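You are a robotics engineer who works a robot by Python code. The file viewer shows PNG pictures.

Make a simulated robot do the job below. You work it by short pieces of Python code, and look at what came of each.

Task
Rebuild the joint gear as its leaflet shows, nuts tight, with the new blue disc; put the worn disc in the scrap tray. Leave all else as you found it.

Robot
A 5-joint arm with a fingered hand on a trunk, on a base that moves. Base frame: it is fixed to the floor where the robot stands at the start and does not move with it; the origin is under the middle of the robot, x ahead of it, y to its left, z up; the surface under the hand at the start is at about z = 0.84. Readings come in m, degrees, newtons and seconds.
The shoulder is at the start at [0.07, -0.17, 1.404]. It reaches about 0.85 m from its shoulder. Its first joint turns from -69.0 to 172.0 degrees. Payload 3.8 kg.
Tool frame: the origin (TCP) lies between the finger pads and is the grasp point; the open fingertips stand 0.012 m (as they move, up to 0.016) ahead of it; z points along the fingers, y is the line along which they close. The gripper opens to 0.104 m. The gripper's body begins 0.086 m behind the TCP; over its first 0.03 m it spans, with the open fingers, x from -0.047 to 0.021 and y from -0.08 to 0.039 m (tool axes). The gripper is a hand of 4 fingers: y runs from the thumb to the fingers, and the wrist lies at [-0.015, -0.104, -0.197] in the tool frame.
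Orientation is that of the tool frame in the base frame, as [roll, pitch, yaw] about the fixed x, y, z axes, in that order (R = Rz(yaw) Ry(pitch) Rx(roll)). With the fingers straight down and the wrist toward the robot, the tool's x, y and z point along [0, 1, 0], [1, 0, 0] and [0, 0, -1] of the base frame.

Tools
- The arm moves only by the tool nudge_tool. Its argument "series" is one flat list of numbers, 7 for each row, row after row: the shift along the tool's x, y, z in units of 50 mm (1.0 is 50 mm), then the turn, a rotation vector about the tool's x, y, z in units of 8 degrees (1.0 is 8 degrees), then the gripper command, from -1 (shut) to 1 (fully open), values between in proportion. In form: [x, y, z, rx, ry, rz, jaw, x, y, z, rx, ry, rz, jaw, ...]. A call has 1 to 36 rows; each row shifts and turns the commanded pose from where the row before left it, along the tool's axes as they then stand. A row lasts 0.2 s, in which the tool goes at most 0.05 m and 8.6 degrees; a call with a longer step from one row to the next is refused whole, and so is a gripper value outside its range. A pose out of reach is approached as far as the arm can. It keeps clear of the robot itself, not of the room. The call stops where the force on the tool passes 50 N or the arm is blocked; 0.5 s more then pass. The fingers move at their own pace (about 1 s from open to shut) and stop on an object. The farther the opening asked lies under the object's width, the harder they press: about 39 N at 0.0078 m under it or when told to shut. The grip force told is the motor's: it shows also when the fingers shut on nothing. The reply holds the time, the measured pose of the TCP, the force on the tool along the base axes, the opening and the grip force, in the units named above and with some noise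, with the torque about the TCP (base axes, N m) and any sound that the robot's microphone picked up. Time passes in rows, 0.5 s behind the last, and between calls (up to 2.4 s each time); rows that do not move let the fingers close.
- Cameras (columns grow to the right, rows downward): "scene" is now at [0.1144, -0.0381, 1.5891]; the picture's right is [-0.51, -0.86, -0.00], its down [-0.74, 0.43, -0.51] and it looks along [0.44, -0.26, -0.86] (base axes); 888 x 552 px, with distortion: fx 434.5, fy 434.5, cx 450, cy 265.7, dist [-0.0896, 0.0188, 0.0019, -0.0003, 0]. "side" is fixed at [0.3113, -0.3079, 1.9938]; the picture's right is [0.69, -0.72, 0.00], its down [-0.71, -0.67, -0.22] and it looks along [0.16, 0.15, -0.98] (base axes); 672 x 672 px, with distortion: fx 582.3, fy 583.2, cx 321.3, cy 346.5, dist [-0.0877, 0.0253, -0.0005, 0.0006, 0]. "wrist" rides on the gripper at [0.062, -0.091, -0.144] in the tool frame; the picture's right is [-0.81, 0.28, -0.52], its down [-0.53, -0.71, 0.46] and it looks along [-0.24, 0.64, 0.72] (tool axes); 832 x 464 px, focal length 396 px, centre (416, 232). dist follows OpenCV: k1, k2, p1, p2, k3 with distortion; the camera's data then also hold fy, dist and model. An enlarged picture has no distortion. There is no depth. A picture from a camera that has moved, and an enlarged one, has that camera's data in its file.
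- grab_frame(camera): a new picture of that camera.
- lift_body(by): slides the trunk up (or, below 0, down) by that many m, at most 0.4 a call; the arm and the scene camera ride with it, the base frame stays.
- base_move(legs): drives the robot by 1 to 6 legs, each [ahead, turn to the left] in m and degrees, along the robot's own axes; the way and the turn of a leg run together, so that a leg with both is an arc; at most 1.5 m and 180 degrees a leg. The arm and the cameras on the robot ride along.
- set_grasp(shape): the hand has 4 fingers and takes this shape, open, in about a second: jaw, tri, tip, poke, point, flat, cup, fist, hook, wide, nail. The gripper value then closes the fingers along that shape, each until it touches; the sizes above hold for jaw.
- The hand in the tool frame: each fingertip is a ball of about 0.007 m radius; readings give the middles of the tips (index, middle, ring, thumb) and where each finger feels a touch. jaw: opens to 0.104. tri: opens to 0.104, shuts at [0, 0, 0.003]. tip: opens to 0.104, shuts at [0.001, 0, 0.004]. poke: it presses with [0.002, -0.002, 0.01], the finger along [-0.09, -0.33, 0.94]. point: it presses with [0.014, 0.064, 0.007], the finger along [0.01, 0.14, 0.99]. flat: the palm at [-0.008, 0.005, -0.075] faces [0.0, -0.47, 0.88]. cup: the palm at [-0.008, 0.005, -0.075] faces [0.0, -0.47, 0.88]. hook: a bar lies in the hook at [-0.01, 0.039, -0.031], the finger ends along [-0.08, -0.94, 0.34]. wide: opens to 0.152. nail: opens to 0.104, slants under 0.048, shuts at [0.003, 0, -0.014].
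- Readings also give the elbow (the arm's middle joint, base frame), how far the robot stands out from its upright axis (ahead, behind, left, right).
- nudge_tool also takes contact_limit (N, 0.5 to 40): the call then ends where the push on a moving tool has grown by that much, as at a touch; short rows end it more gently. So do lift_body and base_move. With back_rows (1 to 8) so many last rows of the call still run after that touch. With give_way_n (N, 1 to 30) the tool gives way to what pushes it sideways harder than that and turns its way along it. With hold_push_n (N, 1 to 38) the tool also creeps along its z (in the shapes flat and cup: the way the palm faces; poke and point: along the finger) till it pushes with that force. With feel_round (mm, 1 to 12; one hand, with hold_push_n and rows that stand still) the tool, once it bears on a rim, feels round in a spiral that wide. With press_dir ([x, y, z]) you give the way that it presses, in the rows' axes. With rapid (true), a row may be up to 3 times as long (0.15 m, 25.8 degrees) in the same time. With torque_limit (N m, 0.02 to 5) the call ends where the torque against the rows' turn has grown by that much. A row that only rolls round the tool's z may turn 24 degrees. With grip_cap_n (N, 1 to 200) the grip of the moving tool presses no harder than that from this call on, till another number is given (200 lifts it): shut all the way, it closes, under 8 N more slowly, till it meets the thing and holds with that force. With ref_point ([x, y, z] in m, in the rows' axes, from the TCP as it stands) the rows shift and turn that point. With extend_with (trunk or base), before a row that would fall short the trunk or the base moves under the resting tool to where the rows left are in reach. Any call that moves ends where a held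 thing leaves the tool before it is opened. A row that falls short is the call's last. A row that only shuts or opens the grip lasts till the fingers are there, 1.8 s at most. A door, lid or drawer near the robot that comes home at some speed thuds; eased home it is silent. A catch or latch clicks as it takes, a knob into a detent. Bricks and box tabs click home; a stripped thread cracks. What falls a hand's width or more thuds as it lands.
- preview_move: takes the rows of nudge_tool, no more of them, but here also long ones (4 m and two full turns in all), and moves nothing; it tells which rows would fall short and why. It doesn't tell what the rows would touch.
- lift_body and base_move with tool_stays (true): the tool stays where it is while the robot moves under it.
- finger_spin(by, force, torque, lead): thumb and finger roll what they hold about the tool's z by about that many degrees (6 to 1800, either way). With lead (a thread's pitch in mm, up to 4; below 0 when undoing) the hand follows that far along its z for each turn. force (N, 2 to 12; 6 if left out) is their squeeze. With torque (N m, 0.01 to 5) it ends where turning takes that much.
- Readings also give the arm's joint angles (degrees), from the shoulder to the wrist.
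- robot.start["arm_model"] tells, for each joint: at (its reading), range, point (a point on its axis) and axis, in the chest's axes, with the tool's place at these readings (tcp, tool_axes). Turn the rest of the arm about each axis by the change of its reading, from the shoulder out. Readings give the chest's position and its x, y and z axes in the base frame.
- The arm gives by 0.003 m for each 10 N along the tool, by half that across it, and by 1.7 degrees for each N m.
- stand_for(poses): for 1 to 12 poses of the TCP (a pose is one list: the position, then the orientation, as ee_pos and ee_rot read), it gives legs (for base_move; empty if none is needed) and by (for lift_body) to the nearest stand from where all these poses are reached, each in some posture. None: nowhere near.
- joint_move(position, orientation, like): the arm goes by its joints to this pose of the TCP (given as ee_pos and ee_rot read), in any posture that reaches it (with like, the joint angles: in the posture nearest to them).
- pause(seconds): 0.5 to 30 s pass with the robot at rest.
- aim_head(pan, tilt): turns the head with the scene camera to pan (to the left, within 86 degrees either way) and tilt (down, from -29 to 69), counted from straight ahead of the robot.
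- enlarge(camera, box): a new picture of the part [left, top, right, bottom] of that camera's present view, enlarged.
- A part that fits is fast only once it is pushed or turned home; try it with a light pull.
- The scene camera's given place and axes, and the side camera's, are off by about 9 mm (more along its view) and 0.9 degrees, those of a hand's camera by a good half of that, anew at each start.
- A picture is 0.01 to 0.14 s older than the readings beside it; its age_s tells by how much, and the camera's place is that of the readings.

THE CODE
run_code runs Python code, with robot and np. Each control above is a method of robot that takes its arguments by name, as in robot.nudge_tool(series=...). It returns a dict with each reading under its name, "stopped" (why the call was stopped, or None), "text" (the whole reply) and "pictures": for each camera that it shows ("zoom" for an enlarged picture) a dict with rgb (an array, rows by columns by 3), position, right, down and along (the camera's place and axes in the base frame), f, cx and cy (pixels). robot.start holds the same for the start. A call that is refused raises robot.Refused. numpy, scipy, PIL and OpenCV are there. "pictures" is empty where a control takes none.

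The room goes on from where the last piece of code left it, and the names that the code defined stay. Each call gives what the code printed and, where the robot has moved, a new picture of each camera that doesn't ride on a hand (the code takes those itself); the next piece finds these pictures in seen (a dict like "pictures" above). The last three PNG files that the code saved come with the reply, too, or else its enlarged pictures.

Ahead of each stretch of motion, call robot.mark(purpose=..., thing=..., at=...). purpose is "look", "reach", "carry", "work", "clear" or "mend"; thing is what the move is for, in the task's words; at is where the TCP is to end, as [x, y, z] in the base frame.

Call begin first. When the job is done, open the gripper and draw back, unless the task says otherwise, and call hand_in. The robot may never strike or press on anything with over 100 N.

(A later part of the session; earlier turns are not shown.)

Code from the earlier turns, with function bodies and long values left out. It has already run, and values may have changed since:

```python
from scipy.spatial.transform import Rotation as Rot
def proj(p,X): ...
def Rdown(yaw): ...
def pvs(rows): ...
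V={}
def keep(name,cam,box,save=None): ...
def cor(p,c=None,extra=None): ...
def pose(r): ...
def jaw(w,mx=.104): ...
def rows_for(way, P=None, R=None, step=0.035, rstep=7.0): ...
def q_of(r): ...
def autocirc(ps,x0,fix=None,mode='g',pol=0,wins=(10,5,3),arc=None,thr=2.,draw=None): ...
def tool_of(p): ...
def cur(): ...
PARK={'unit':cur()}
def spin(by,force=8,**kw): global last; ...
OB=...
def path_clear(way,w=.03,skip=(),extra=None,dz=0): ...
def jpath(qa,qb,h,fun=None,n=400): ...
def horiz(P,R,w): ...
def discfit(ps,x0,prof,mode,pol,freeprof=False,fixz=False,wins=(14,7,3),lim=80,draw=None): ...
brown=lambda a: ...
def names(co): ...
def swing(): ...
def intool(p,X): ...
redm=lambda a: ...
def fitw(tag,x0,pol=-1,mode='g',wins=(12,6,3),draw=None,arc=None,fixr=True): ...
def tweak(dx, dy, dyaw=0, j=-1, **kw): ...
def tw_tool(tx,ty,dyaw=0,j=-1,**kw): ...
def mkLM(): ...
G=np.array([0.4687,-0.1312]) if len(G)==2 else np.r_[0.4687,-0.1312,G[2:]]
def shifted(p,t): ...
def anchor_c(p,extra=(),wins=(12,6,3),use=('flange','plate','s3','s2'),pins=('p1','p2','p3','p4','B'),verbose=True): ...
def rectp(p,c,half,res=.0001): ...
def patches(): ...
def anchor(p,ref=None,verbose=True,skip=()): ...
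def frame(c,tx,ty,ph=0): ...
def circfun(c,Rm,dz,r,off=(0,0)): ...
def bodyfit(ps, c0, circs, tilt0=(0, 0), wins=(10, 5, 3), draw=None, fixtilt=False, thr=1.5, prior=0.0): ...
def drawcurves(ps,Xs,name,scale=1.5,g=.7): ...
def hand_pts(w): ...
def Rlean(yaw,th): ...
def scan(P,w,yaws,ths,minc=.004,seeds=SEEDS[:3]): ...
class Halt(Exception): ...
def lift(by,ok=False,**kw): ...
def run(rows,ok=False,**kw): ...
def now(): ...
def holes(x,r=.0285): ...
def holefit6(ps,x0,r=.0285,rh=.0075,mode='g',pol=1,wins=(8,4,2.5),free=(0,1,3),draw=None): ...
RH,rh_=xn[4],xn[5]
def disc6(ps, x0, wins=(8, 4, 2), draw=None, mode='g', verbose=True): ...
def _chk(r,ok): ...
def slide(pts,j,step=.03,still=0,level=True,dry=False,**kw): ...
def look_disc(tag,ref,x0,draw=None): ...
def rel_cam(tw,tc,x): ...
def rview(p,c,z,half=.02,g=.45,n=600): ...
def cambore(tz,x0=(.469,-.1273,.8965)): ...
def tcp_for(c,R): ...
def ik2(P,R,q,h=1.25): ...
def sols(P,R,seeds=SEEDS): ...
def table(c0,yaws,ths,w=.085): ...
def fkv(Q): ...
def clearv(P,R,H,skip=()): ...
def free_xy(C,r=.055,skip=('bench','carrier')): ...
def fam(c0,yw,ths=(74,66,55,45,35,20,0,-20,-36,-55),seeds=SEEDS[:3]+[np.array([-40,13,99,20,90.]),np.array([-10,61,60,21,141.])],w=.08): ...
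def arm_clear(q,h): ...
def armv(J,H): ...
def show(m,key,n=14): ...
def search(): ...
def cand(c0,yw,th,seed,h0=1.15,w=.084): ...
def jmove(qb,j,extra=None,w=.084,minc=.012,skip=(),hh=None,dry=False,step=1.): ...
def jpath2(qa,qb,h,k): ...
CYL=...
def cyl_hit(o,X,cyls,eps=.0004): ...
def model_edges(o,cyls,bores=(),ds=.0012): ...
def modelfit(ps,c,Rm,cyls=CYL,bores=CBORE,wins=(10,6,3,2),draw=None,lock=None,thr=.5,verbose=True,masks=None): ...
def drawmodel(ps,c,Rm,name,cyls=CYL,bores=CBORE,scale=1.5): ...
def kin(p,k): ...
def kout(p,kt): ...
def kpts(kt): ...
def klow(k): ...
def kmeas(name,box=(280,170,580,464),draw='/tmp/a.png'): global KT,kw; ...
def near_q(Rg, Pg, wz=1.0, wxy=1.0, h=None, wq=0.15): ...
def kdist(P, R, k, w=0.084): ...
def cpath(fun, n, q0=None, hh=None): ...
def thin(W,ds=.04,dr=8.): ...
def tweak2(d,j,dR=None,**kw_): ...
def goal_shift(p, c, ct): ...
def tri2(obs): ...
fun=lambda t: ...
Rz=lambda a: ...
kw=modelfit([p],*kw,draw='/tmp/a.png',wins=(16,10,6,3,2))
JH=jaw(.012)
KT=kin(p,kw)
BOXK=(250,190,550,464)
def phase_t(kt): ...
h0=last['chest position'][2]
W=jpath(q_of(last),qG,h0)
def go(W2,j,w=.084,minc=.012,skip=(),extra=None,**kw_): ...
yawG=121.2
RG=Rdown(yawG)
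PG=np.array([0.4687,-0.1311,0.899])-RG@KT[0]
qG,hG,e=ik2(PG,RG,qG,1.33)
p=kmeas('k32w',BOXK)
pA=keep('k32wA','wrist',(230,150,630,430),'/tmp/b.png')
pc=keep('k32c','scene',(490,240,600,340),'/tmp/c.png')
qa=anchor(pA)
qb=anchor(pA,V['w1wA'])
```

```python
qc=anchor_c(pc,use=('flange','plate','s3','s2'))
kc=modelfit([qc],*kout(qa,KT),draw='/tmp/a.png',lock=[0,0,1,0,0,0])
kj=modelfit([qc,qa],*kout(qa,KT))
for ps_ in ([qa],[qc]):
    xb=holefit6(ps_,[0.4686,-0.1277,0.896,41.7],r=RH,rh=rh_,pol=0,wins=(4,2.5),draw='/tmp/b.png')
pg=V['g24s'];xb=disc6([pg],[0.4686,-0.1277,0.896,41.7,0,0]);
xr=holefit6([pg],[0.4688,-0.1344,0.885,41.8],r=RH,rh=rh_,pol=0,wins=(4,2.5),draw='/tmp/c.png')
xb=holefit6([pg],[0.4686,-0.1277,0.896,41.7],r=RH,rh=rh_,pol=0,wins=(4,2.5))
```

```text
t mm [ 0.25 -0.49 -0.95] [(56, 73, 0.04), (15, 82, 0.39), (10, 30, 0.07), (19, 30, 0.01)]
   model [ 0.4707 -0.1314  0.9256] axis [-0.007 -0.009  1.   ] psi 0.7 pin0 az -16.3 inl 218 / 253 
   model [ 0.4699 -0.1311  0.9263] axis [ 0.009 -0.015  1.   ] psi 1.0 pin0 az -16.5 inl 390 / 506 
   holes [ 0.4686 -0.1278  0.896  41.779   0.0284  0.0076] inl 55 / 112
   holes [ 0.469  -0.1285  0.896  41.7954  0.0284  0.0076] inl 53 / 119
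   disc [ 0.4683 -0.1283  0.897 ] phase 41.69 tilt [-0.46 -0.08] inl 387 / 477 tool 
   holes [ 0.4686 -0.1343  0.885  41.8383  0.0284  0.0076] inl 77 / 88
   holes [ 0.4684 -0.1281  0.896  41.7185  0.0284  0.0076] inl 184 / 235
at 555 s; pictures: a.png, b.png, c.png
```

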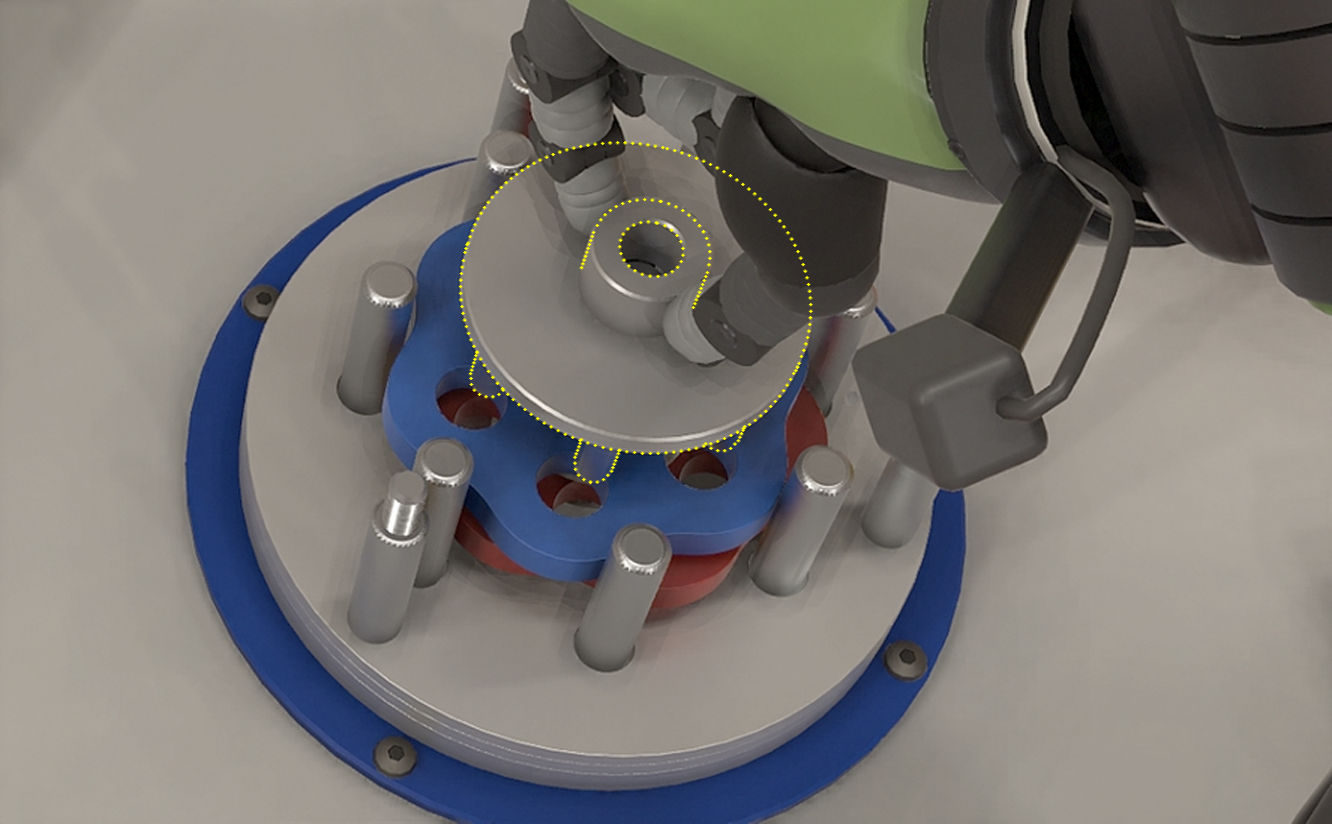

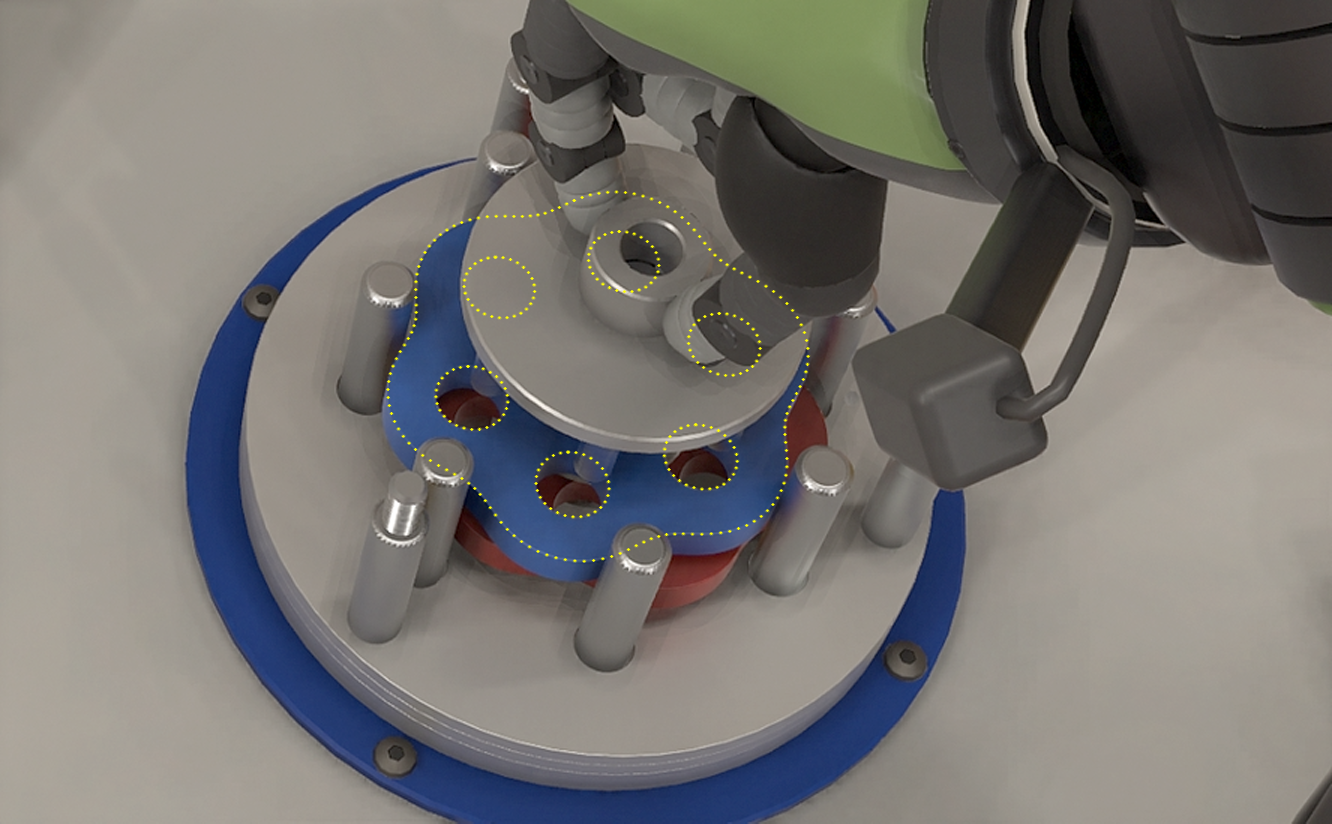

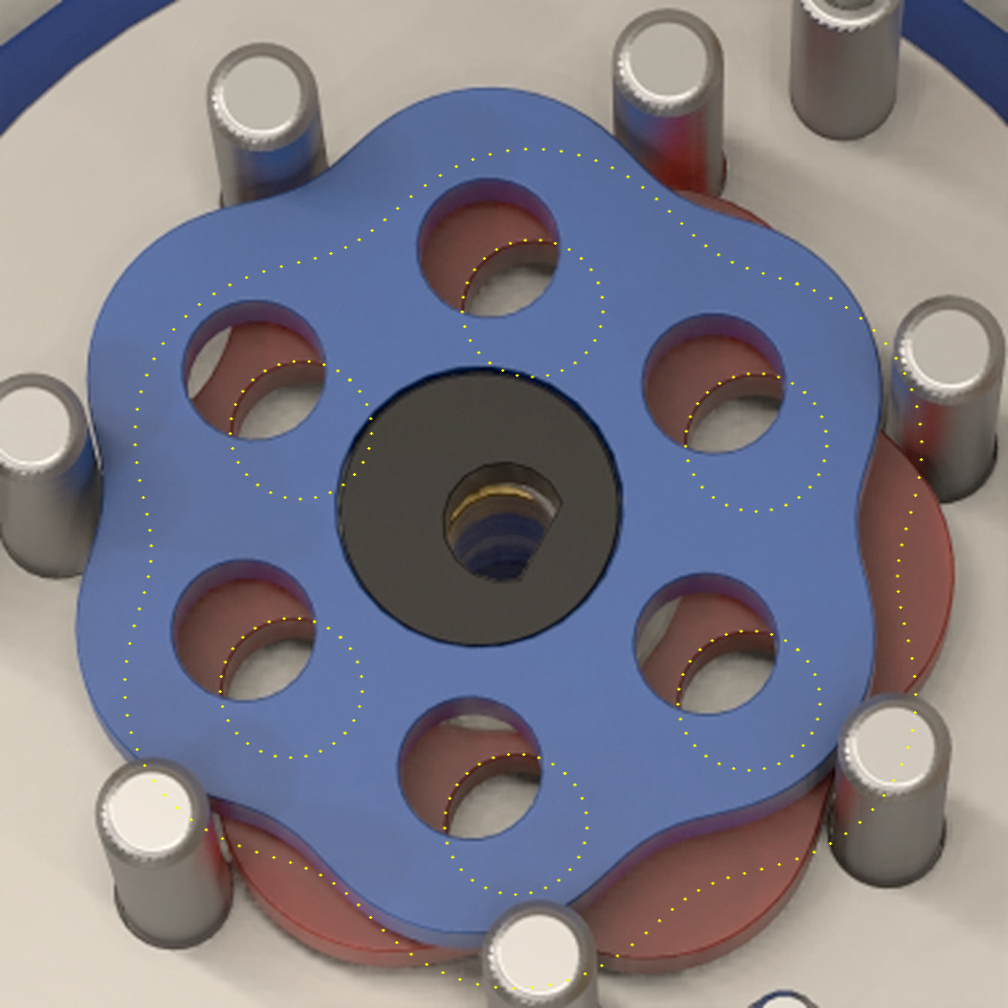

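```python
def kpose(name,ref=None,scene=True):
    global kw,KT
    pA=keep(name+'wA','wrist',(230,150,630,430));qa=anchor(pA,ref);kw=modelfit([qa],*kout(qa,KT),draw='/tmp/a.png');KT=kin(qa,kw)
    tip=kw[0]-kw[1][:,2]*.025;ph=np.degrees(np.arctan2(kw[1][1,0],kw[1][0,0]))%60
    print('   tips',tip.round(4),'off mm',((tip[:2]-[.4686,-.1311])*1000).round(2),'phase',round(ph,2))
    if scene:
        u=proj(cor(dict(robot.grab_frame(camera='scene')['pictures']['scene'],cam='scene')),np.array([[G[0],G[1],.885]]))[0]
        pc=keep(name+'c','scene',(u[0]-58,u[1]-50,u[0]+58,u[1]+50),'/tmp/c.png');qc=anchor_c(pc);modelfit([qc],*kw,lock=[0,0,1,0,0,0])
    return tip,ph
dz=tweak2([-.0018,-.0002],JH,dR=Rz(-1.65))
tip,ph=kpose('k33')
```

```text
tweak2 dz mm 1.09
clock: 555.5 | ee_pos: [0.468, -0.1334, 0.9448] | ee_rot: [179.9, -0.1, 119.6] | wrist_force: [0.2, 0.0, -0.6] | moment: [0.0, -0.01, -0.02] | finger_gap: 0.0217 | grasp_force: 8.2 | fingertips: [[0.0006, 0.0179, 0.0033], [-0.0093, -0.002, -0.0592], [-0.0247, -0.0036, -0.0655], [0.0008, -0.0168, 0.0033]] | touch: [[0.0011, 0.0138, 0.0041], -, -, [-0.0001, -0.0112, 0.0031]] | joint angles: [-52.9, 89.0, 0.0, 126.7, 0.0, -36.8, 89.4] | joints allow a turn about the tool's z of: [0.0, 0.0] | chest position: [0.001, -0.0001, 1.3618]
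   anchor t [ 1.06  0.97 -1.77] TCP [ 0.4673 -0.1338  0.942 ] [('B', 0.91, 0.03), ('Bs', 0.9, 0.05), ('Bb', 0.96, 0.09), ('p1', 0.96, 0.27), ('p2', 0.8, 0.09), ('p3', 0.86, 0.16)]
   model [ 0.468  -0.1326  0.9267] axis [-0.002  0.002  1.   ] psi 0.2 pin0 az -18.3 inl 229 / 267 tool [0.0006 0.0012 0.0153] axis_t [ 0.006  0.001 -1.   ]
   tips [ 0.4681 -0.1327  0.9017] off mm [-0.53 -1.57] phase 41.68
   t mm [ 0.22 -0.44 -0.22] [(52, 70, 0.04), (14, 83, 0.4), (15, 30, 0.06), (20, 30, 0.02)]
   model [ 0.4688 -0.1329  0.9267] axis [-0.014  0.006  1.   ] psi 0.9 pin0 az -17.7 inl 211 / 255
at 556 s; pictures: scene, side, a.png, c.png
```

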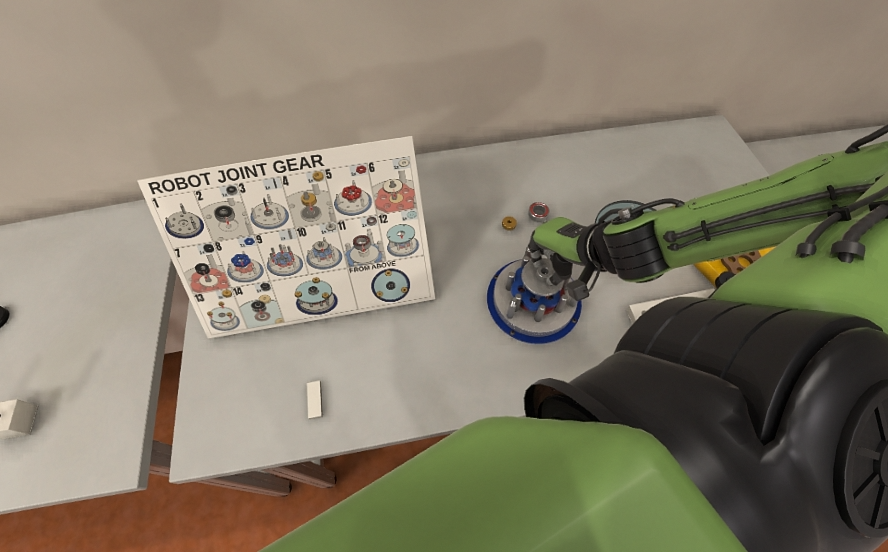

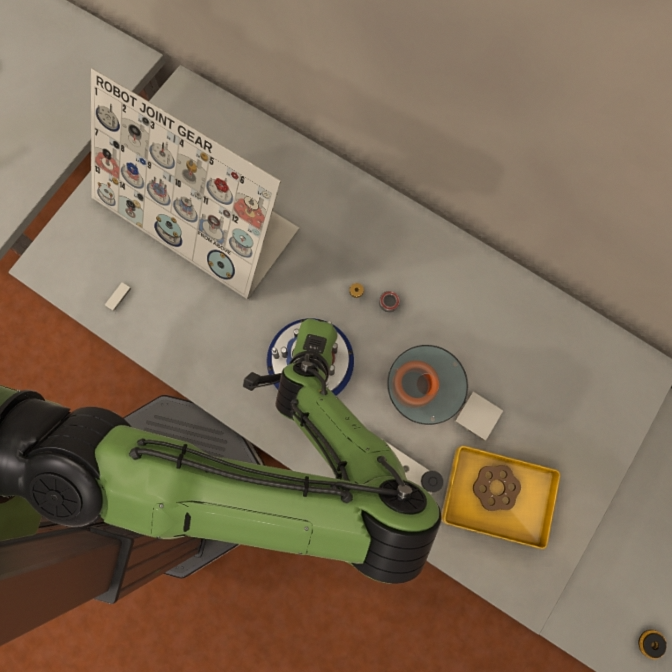

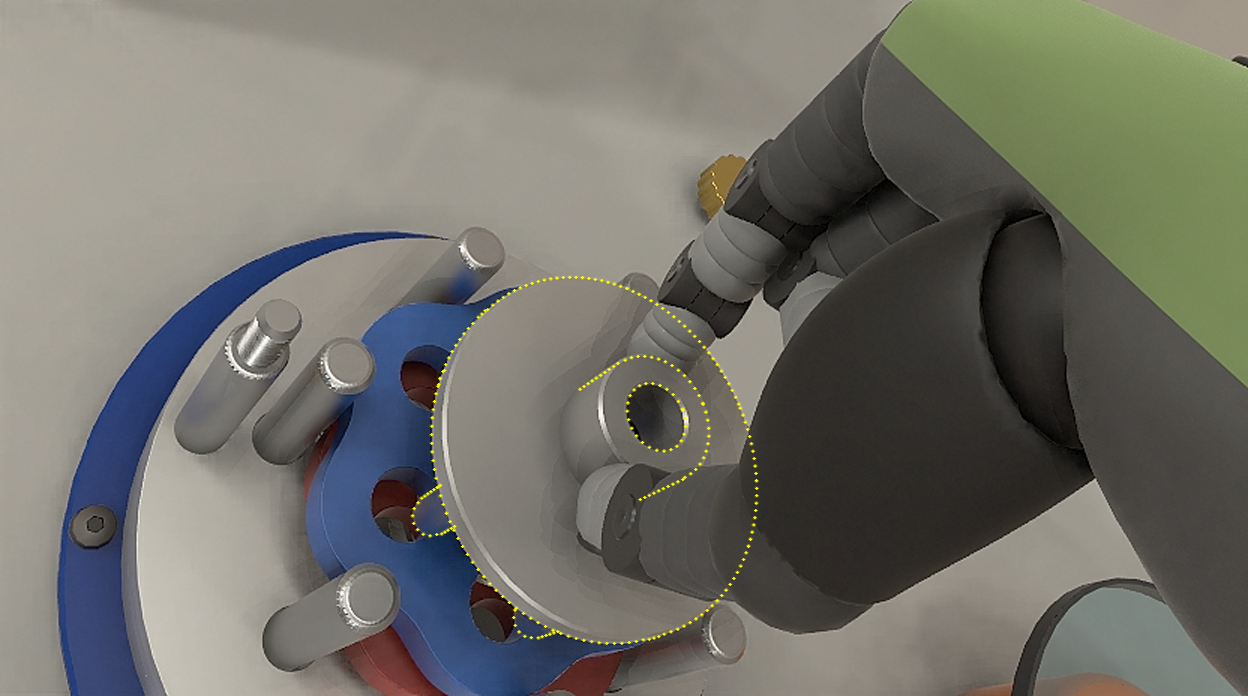

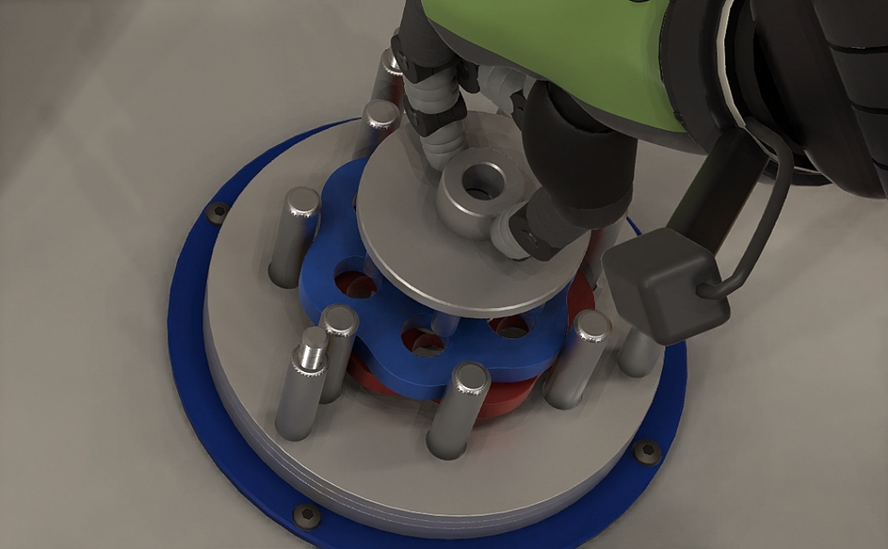

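```python
dz=tweak2([.0003,.0021],JH,dR=Rz(-.2))
tip,ph=kpose('k34',scene=False)
assert np.linalg.norm(tip[:2]-[.4686,-.1278])<.0038
lift(-(tip[2]-0.8895),contact_limit=2.5)
tip,ph=kpose('k35',V['h2wA'])
```

```text
tweak2 dz mm 2.5
clock: 556.1 | ee_pos: [0.4675, -0.1318, 0.9478] | ee_rot: [179.8, -0.3, 119.4] | wrist_force: [0.2, 0.6, -1.9] | moment: [0.0, -0.02, -0.01] | finger_gap: 0.0217 | grasp_force: 7.4 | fingertips: [[0.0006, 0.0179, 0.0033], [-0.0093, -0.002, -0.0592], [-0.0247, -0.0036, -0.0655], [0.0008, -0.0168, 0.0033]] | touch: [[0.0014, 0.0134, 0.0041], -, -, [-0.0005, -0.011, 0.0025]] | joint angles: [-52.8, 89.7, 0.0, 127.2, 0.0, -37.4, 90.3] | joints allow a turn about the tool's z of: [0.0, 0.0] | chest position: [0.0011, -0.0001, 1.3618]
   anchor t [-0.33  0.41 -1.4 ] TCP [ 0.4676 -0.1313  0.9443] [('B', 0.93, 0.04), ('Bs', 0.88, 0.11), ('Bb', 0.94, 0.02), ('p1', 0.92, 0.13), ('p2', 0.8, 0.06), ('p3', 0.84, 0.08)]
   model [ 0.4684 -0.1301  0.9289] axis [-0.005  0.004  1.   ] psi 0.4 pin0 az -18.4 inl 227 / 272 tool [0.0005 0.0012 0.0154] axis_t [ 0.01   0.001 -1.   ]
   tips [ 0.4685 -0.1302  0.9039] off mm [-0.08  0.88] phase 41.59
clock: 557.5 | ee_pos: [0.4683, -0.1318, 0.9328] | ee_rot: [179.8, -0.3, 119.5] | wrist_force: [0.2, 0.7, -0.8] | moment: [0.01, 0.0, 0.03] | finger_gap: 0.0217 | grasp_force: 7.8 | fingertips: [[0.0006, 0.0179, 0.0033], [-0.0093, -0.002, -0.0592], [-0.0247, -0.0036, -0.0655], [0.0008, -0.0168, 0.0033]] | touch: [[0.0008, 0.0132, 0.0038], -, -, [-0.0003, -0.0109, 0.0031]] | joint angles: [-52.8, 89.7, 0.0, 127.0, 0.0, -37.1, 90.3] | chest position: [0.0006, 0.0001, 1.349]
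   anchor t [ 0.7  -0.73 -1.26] TCP [ 0.4684 -0.1312  0.9311] [('s3', 0.96, 0.17), ('B', 0.84, 0.1), ('Bs', 0.81, 0.08), ('Bb', 0.94, 0.22), ('p1', 0.96, 0.12), ('p2', 0.79, 0.04), ('p3', 0.85, 0.12)]
   model [ 0.4691 -0.1299  0.9157] axis [-0.    -0.006  1.   ] psi 0.4 pin0 az -18.4 inl 217 / 255 tool [0.0007 0.0012 0.0154] axis_t [ 0.001  0.001 -1.   ]
   tips [ 0.4691 -0.1297  0.8907] off mm [0.54 1.37] phase 41.59
   t mm [ 0.09 -0.42 -0.31] [(54, 69, 0.04), (15, 76, 0.35), (16, 30, 0.06), (21, 30, 0.04)]
   model [ 0.4696 -0.1303  0.9157] axis [-0.009 -0.01   1.   ] psi 0.8 pin0 az -17.8 inl 196 / 242
at 558 s; pictures: scene, side, a.png, c.png
```

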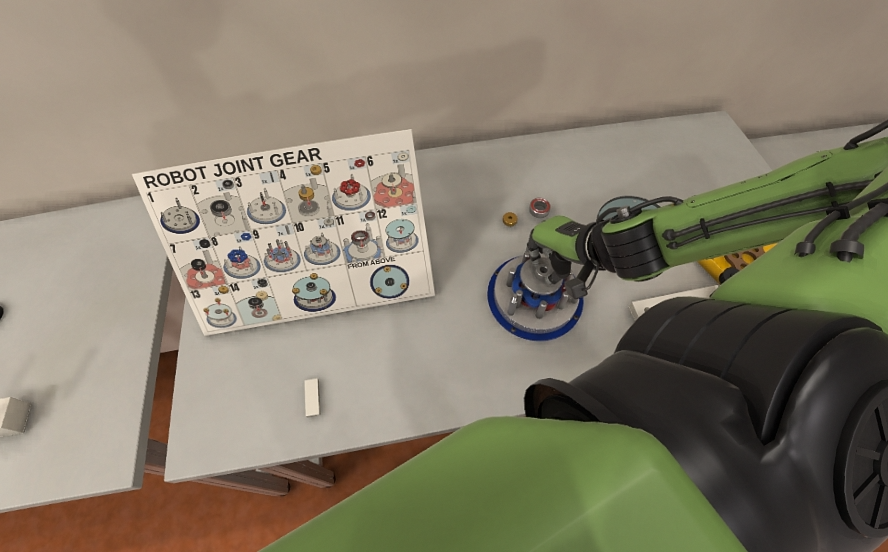

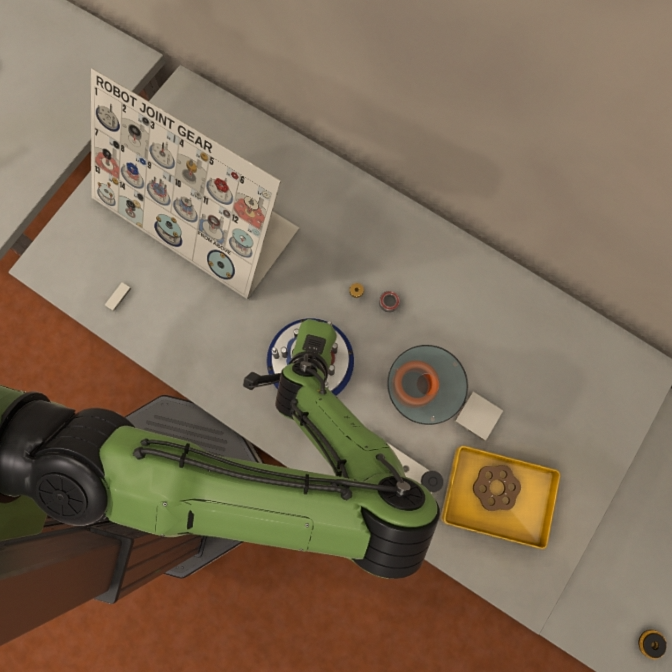

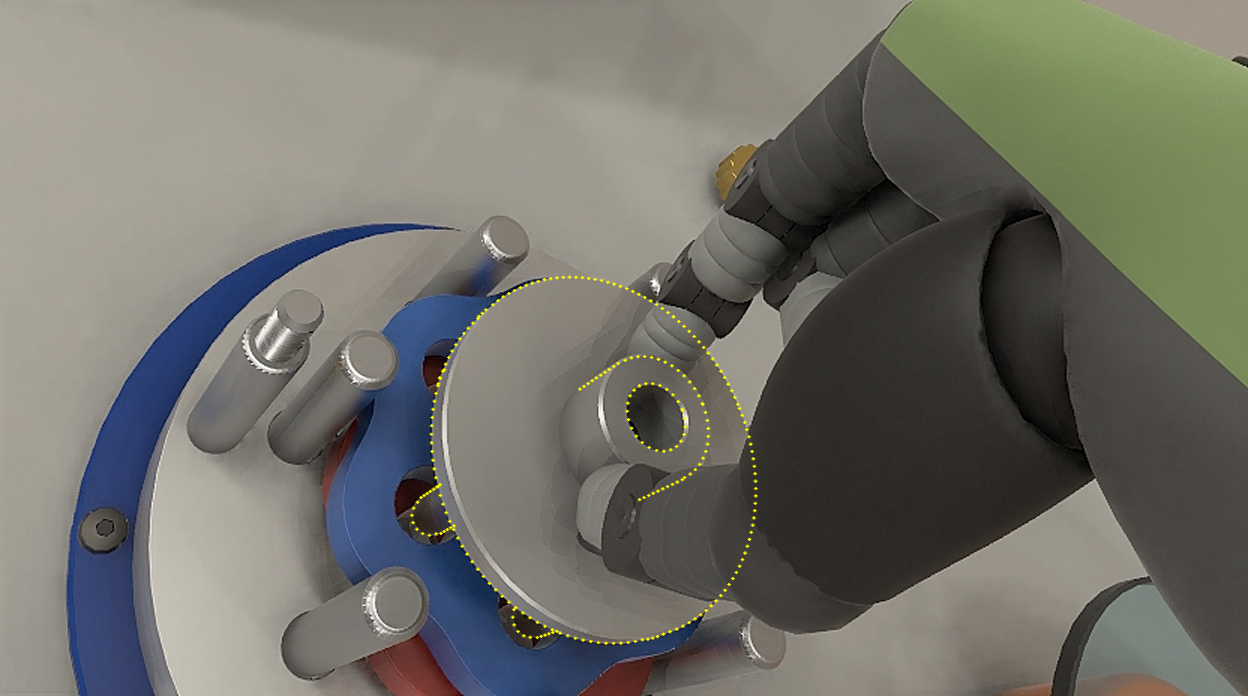

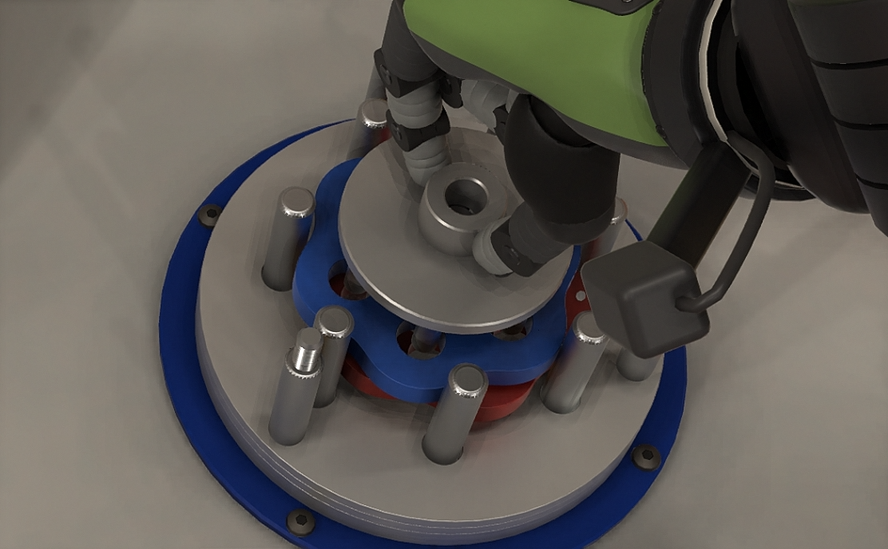

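```python
dz=tweak2([-.0007,-.0013],JH)
tip,ph=kpose('k36',V['h2wA'],scene=False)
assert np.linalg.norm(tip[:2]-[.4686,-.1343])<.0041
r=lift(-(tip[2]-0.8739)-0.002,ok=True,contact_limit=2.5)
tip,ph=kpose('k37',V['h2wA'])
```

```text
tweak2 dz mm -1.55
clock: 558.0 | ee_pos: [0.4673, -0.1337, 0.931] | ee_rot: [179.8, -0.3, 119.5] | wrist_force: [0.5, -0.2, -1.2] | moment: [-0.01, 0.02, 0.0] | finger_gap: 0.0217 | grasp_force: 7.6 | fingertips: [[0.0006, 0.0179, 0.0033], [-0.0093, -0.002, -0.0592], [-0.0247, -0.0036, -0.0655], [0.0008, -0.0168, 0.0033]] | touch: [[0.0009, 0.0119, 0.0044], -, -, [-0.0001, -0.0106, 0.003]] | joint angles: [-52.8, 88.8, 0.0, 126.7, 0.0, -36.8, 89.4] | joints allow a turn about the tool's z of: [0.0, 0.0] | chest position: [0.0003, -0.0001, 1.3491]
   anchor t [-0.25  1.   -0.68] TCP [ 0.4673 -0.1326  0.9293] [('s3', 0.96, 0.09), ('B', 0.85, 0.09), ('Bs', 0.83, 0.07), ('Bb', 0.94, 0.16), ('p1', 0.96, 0.09), ('p2', 0.8, 0.06), ('p3', 0.87, 0.14)]
   model [ 0.468  -0.1313  0.9139] axis [ 0.001 -0.008  1.   ] psi 0.5 pin0 az -18.6 inl 222 / 254 tool [0.0007 0.0012 0.0154] axis_t [-0.001  0.001 -1.   ]
   tips [ 0.468  -0.1311  0.8889] off mm [-0.64 -0.01] phase 41.38
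clock: 559.8 | ee_pos: [0.4681, -0.1317, 0.9162] | ee_rot: [179.7, -0.3, 119.4] | wrist_force: [0.9, 0.6, -0.7] | moment: [-0.01, -0.01, -0.01] | finger_gap: 0.0207 | grasp_force: 7.6 | fingertips: [[0.0006, 0.0144, 0.003], [-0.0093, -0.002, -0.0592], [-0.0247, -0.0036, -0.0655], [0.0007, -0.0154, 0.002]] | touch: [[0.0008, 0.0132, 0.0029], -, -, [0.0011, -0.012, 0.0022]] | joint angles: [-52.8, 89.1, 0.0, 126.9, 0.0, -37.0, 89.7] | chest position: [0.0007, -0.0007, 1.3328] | stopped: the force on the tool changed by as much as was asked; the commanded pose is now the measured one
   anchor t [ 0.54 -0.77 -1.02] TCP [ 0.4672 -0.1325  0.9149] [('s3', 0.96, 0.08), ('B', 0.85, 0.03), ('Bs', 0.83, 0.07), ('Bb', 0.94, 0.15), ('p1', 0.95, 0.16), ('p2', 0.78, 0.09), ('p3', 0.87, 0.34)]
   model [ 0.4677 -0.1312  0.8999] axis [-0.003 -0.001  1.   ] psi 0.2 pin0 az -20.3 inl 210 / 239 tool [0.0009 0.001  0.015 ] axis_t [ 0.004  0.002 -1.   ]
   tips [ 0.4678 -0.1312  0.8749] off mm [-0.83 -0.07] phase 39.74
   t mm [ 0.2  -0.37 -0.08] [(50, 66, 0.03), (17, 78, 0.39), (16, 30, 0.06), (20, 30, 0.02)]
   model [ 0.468  -0.1316  0.8999] axis [-0.004 -0.003  1.   ] psi 0.3 pin0 az -21.4 inl 196 / 237
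at 560 s; pictures: scene, side, a.png, c.png
```

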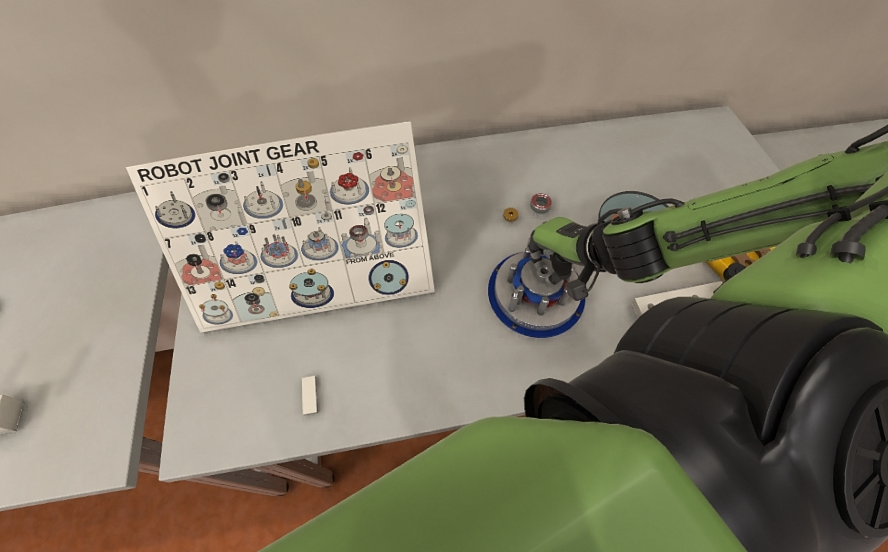

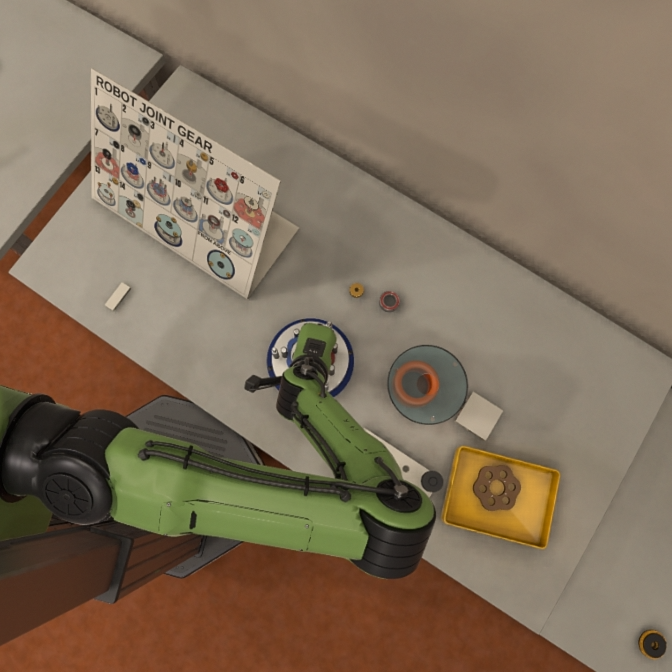

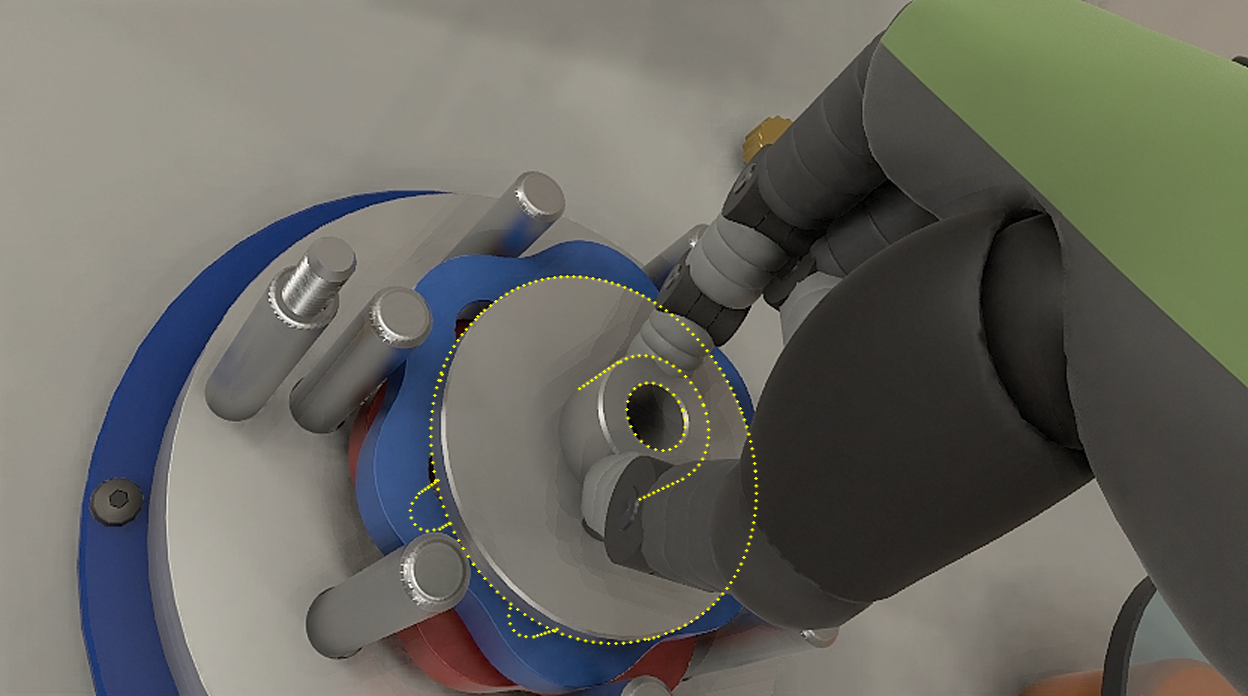

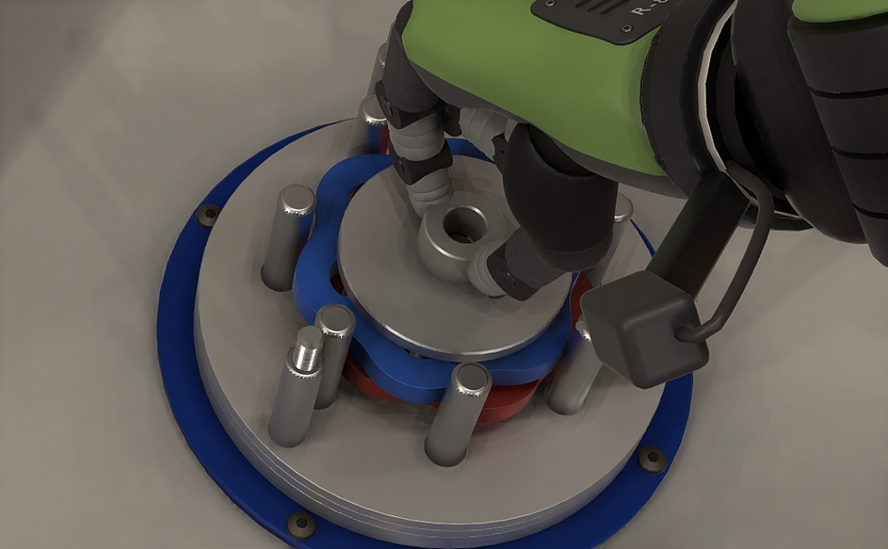

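```python
robot.mark(purpose='clear',thing='carrier',at=[0.468,-0.132,0.952])
run([[0,0,0,0,0,0,jaw(w)] for w in (.021,.026,.034,.05,.058)])
lift(0.036,contact_limit=None) if False else lift(0.036)
pA=keep('k38wA','wrist',(230,150,630,430));qa=anchor(pA,V['h1wA']);kw=modelfit([qa],*kw,cyls=CYL[:2],draw='/tmp/a.png')
u=proj(cor(dict(robot.grab_frame(camera='scene')['pictures']['scene'],cam='scene')),np.array([[G[0],G[1],.885]]))[0]
pc=keep('k38c','scene',(u[0]-58,u[1]-50,u[0]+58,u[1]+50),'/tmp/c.png');qc=anchor_c(pc);kj=modelfit([qc,qa],*kw,cyls=CYL[:2])
```

```text
clock: 562.2 | ee_pos: [0.4681, -0.1319, 0.916] | ee_rot: [179.8, -0.3, 119.5] | wrist_force: [0.1, 0.0, -0.4] | mean force: [0.04, 0.07, 0.06] | moment: [0.02, -0.03, -0.01] | finger_gap: 0.0564 | grasp_force: 0.1 | fingertips: [[0.0001, 0.0365, 0.0049], [-0.0094, -0.0039, -0.0472], [-0.0252, -0.0071, -0.0557], [-0.0004, -0.0371, 0.0028]] | joint angles: [-52.8, 89.0, 0.0, 126.8, 0.0, -36.8, 89.6] | joints allow a turn about the tool's z of: [0.0, 0.0] | chest position: [0.0005, -0.0008, 1.3328]
clock: 563.3 | ee_pos: [0.4683, -0.1333, 0.9519] | ee_rot: [179.8, -0.3, 119.5] | wrist_force: [-0.2, -0.1, 0.3] | moment: [0.01, 0.02, -0.01] | finger_gap: 0.057 | grasp_force: 0.0 | fingertips: [[0.0001, 0.0365, 0.0049], [-0.0094, -0.0039, -0.0472], [-0.0252, -0.0071, -0.0557], [-0.0004, -0.0371, 0.0028]] | joint angles: [-52.8, 89.2, 0.0, 126.9, 0.0, -37.1, 89.7] | chest position: [0.0001, -0.0008, 1.369]
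   anchor t [-0.44 -0.33 -0.4 ] TCP [ 0.4667 -0.1329  0.9495] [('B', 0.9, 0.03), ('Bs', 0.89, 0.09), ('Bb', 0.96, 0.07), ('p1', 0.96, 0.14), ('p2', 0.8, 0.05), ('p3', 0.88, 0.59)]
   model [ 0.4696 -0.1311  0.8975] axis [0.028 0.001 1.   ] psi 1.6 pin0 az -18.6 inl 178 / 249 tool [-0.      0.0033  0.0521] axis_t [-0.009  0.027 -1.   ]
   t mm [ 0.07 -0.39  0.16] [(56, 70, 0.02), (16, 84, 0.34), (9, 30, 0.0), (11, 30, 0.0)]
   model [ 0.4672 -0.1312  0.9004] axis [-0.006  0.012  1.   ] psi 0.8 pin0 az -17.8 inl 337 / 507
at 563 s; pictures: scene, side, a.png, c.png
```

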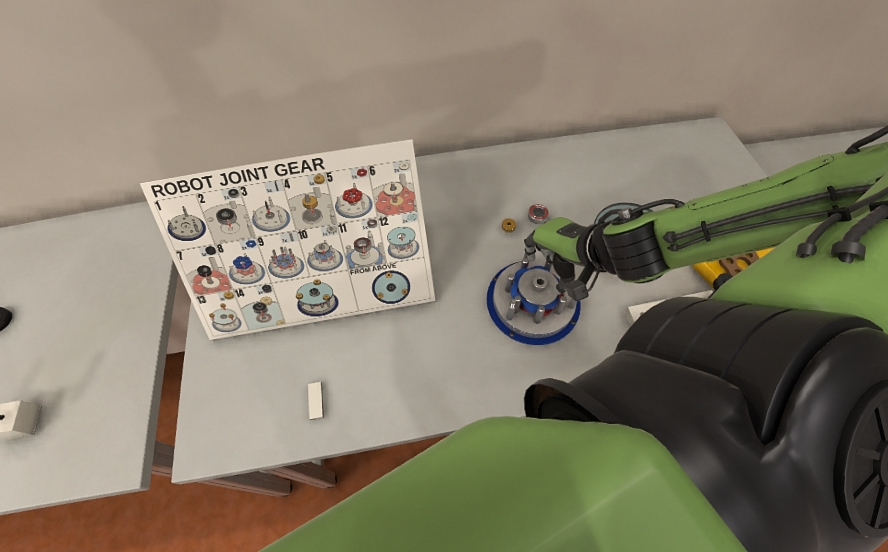

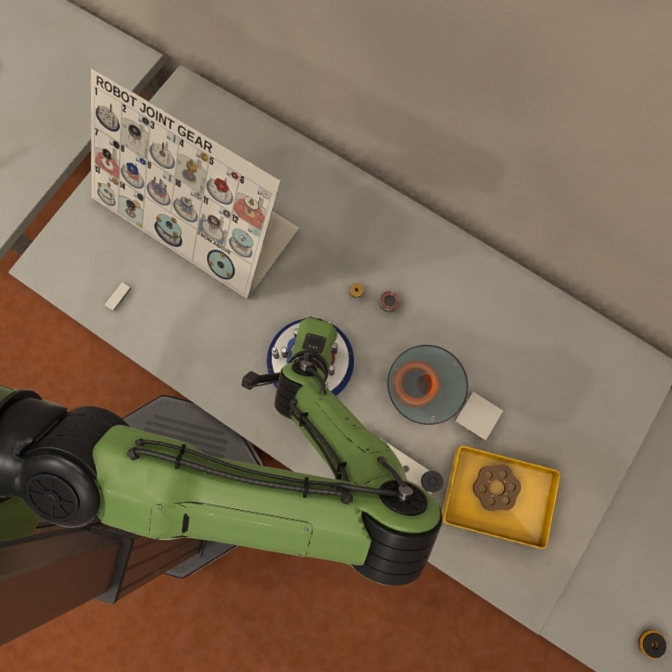

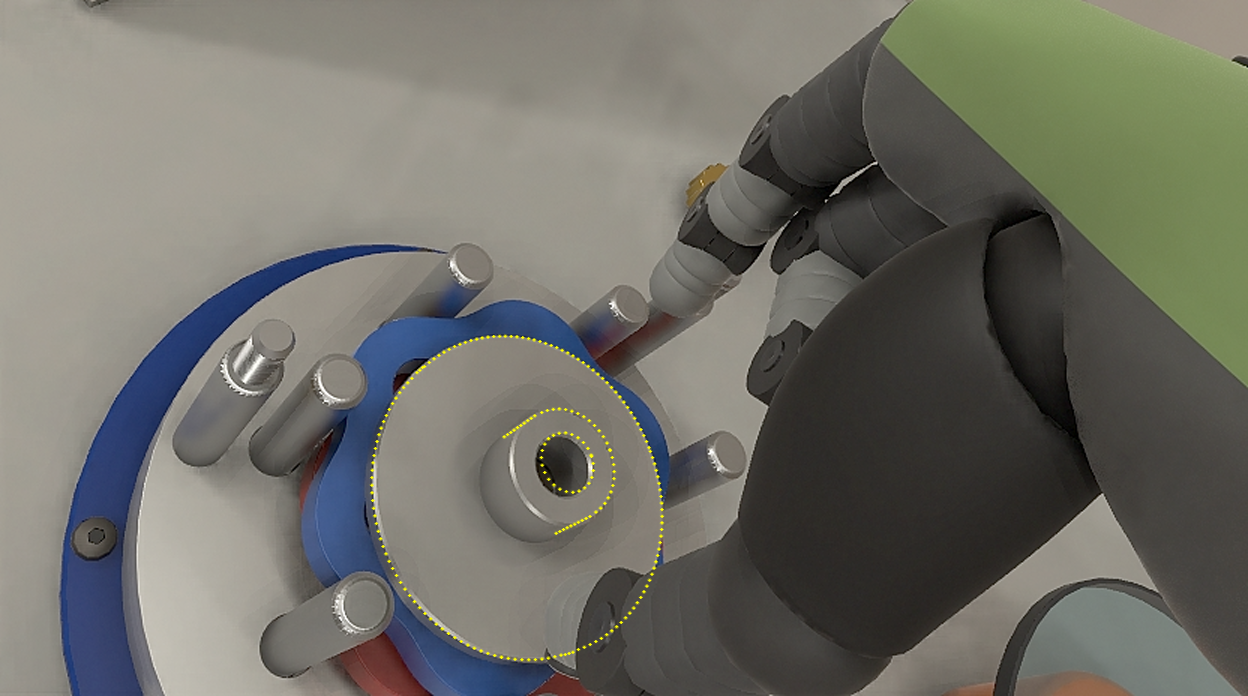

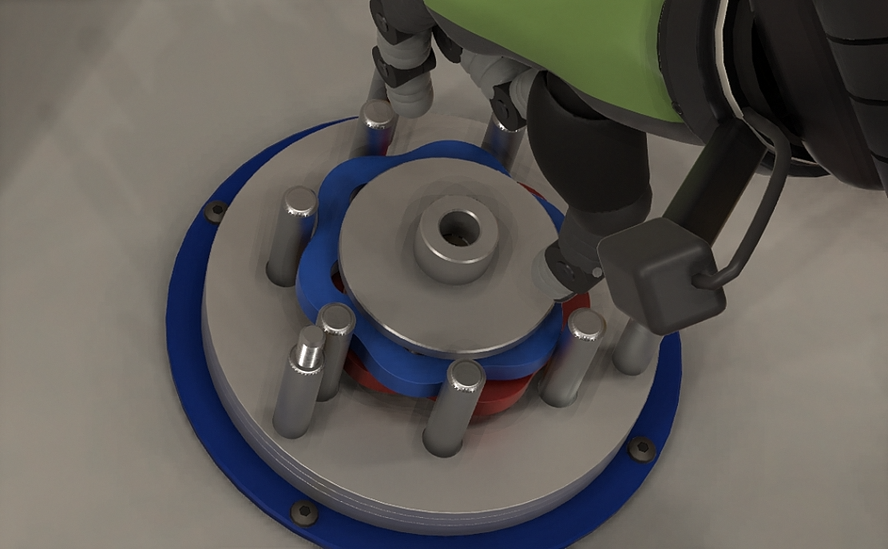

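```python
k0=(np.array([.468,-.1312,.8995]),np.eye(3))
for nm,q_ in (('before h1',V['h1wA']),('before h2',V['h2wA']),('now',qa),('now scene',qc)):
    print(nm);modelfit([q_],*k0,cyls=CYL[:2],wins=(6,3,2),lock=[0,0,0,1,1,1])
print(PARK)
OB['gear']=('c',np.array([0.4691,-0.1312]),0.056,0.919)
ps=keep('b0s','side',(370,282,410,322),'/tmp/b.png')
```

```text
before h1
   model [ 0.4677 -0.1315  0.8989] axis [-0.  0.  1.] psi 0.0 pin0 az -0.0 inl 225 / 255 tool [0.0004 0.     0.0483] axis_t [-0.001  0.003 -1.   ]
before h2
   model [ 0.4675 -0.1315  0.8997] axis [-0.  0.  1.] psi 0.0 pin0 az 0.0 inl 179 / 231 tool [ 0.0003 -0.0026  0.0165] axis_t [ 0.     0.004 -1.   ]
now
   model [ 0.4702 -0.1311  0.896 ] axis [ 0. -0.  1.] psi 0.0 pin0 az 0.0 inl 152 / 263 tool [-0.0004  0.0038  0.0536] axis_t [ 0.004  0.002 -1.   ]
now scene
   model [ 0.4667 -0.131   0.9018] axis [-0.  0.  1.] psi 0.0 pin0 az -0.0 inl 238 / 252 
{'unit': (array([ 0.4469, -0.4555,  0.9293]), array([[-0.7646,  0.6426,  0.0497],
       [ 0.6435,  0.7654,  0.0045],
       [-0.0351,  0.0355, -0.9988]])), 'nutC': (array([ 0.4078, -0.3674,  0.8734]), array([[-0.6415,  0.7672,  0.0024],
       [ 0.7672,  0.6414,  0.0034],
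       [ 0.0011,  0.0041, -1.    ]])), 'nutB': (array([ 0.3997, -0.3232,  0.8737]), array([[-0.6403,  0.7681, -0.0027],
       [ 0.7681,  0.6403,  0.0001],
       [ 0.0018, -0.002 , -1.    ]])), 'nutA': (array([ 0.6403, -0.0996,  0.8541]), array([[-0.7039,  0.7103,  0.0004],
       [ 0.7103,  0.7039, -0.0011],
       [-0.0011, -0.0005, -1.    ]])), 'brg_seat': ((array([ 0.4701, -0.1314,  0.9169]), array([[-0.5299,  0.848 ,  0.002 ],
       [ 0.848 ,  0.5299,  0.0033],
       [ 0.0017,  0.0035, -1.    ]])), array([-52.7,  89.4, 125.7, -34.5,  87.8]), 1.336), 'brg': (array([ 0.672 , -0.1643,  0.8554]), array([[-0.5299,  0.848 ,  0.0015],
       [ 0.848 ,  0.5299,  0.0009],
       [ 0.    ,  0.0017, -1.    ]]))}
at 563 s; pictures: b.png
```

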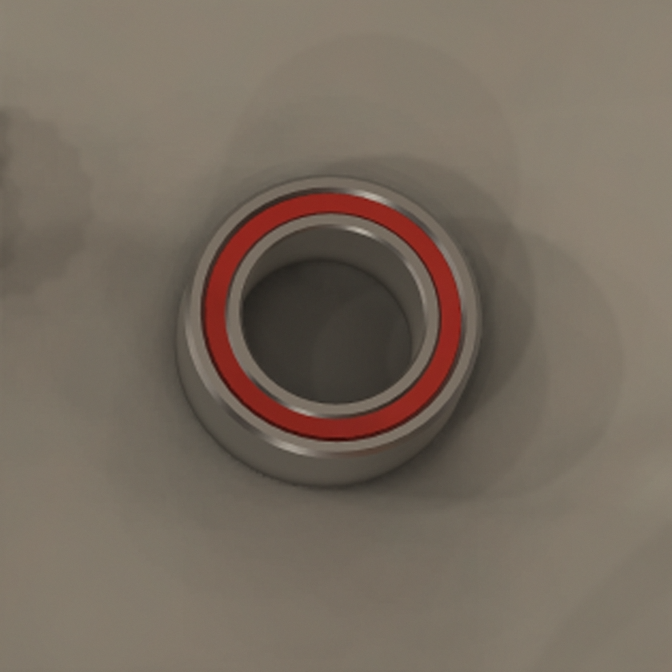

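```python
xb=autocirc([ps],[.671,-.164,.8552,.0182],fix={2:.8552},mode=redm,pol=-1,wins=(20,10,5,3))
BC=xb[:2].copy()
for yaw in (112,122,131):
    for q,h in sols([*BC,.8525],Rdown(yaw)): print(yaw,q.round(1),round(h,3),arm_clear(q,h))
qb_,hb_,e=ik2(np.array([*BC,.8525]),Rdown(122),[-55,105,90,5,100],1.2);print(qb_,hb_)
W=jmove(qb_,jaw(.058),w=.058,dry=True);print(np.array([x[0] for x in W]).round(3))
```

```text
circ [ 0.6684 -0.1645  0.8552  0.0182] inliers 118 / 120
112 [-56.  119.6  93.   -8.5 126.2] 1.212 (0.099, 'gear')
122 [-52.4 116.9  90.6   0.7 115.4] 1.197 (0.1, 'cover')
131 [-50.3 115.9  87.7   9.6 107.3] 1.183 (0.099, 'cover')
[-52.4055 116.9425  90.6484   0.6942 115.3814] 1.196757643440739
   path 6 {'gear': 0.022, 'studA': 0.013, 'studC': 0.033} arm (0.168, 'studC') zmin 0.952 end [ 0.6684 -0.1645  1.0247]
[[ 0.467 -0.132  0.952]
 [ 0.503 -0.143  0.952]
 [ 0.538 -0.153  0.958]
 [ 0.573 -0.16   0.968]
 [ 0.607 -0.165  0.983]
 [ 0.639 -0.166  1.003]
 [ 0.668 -0.164  1.025]]
at 563 s; pictures: none, as the robot has not moved
```

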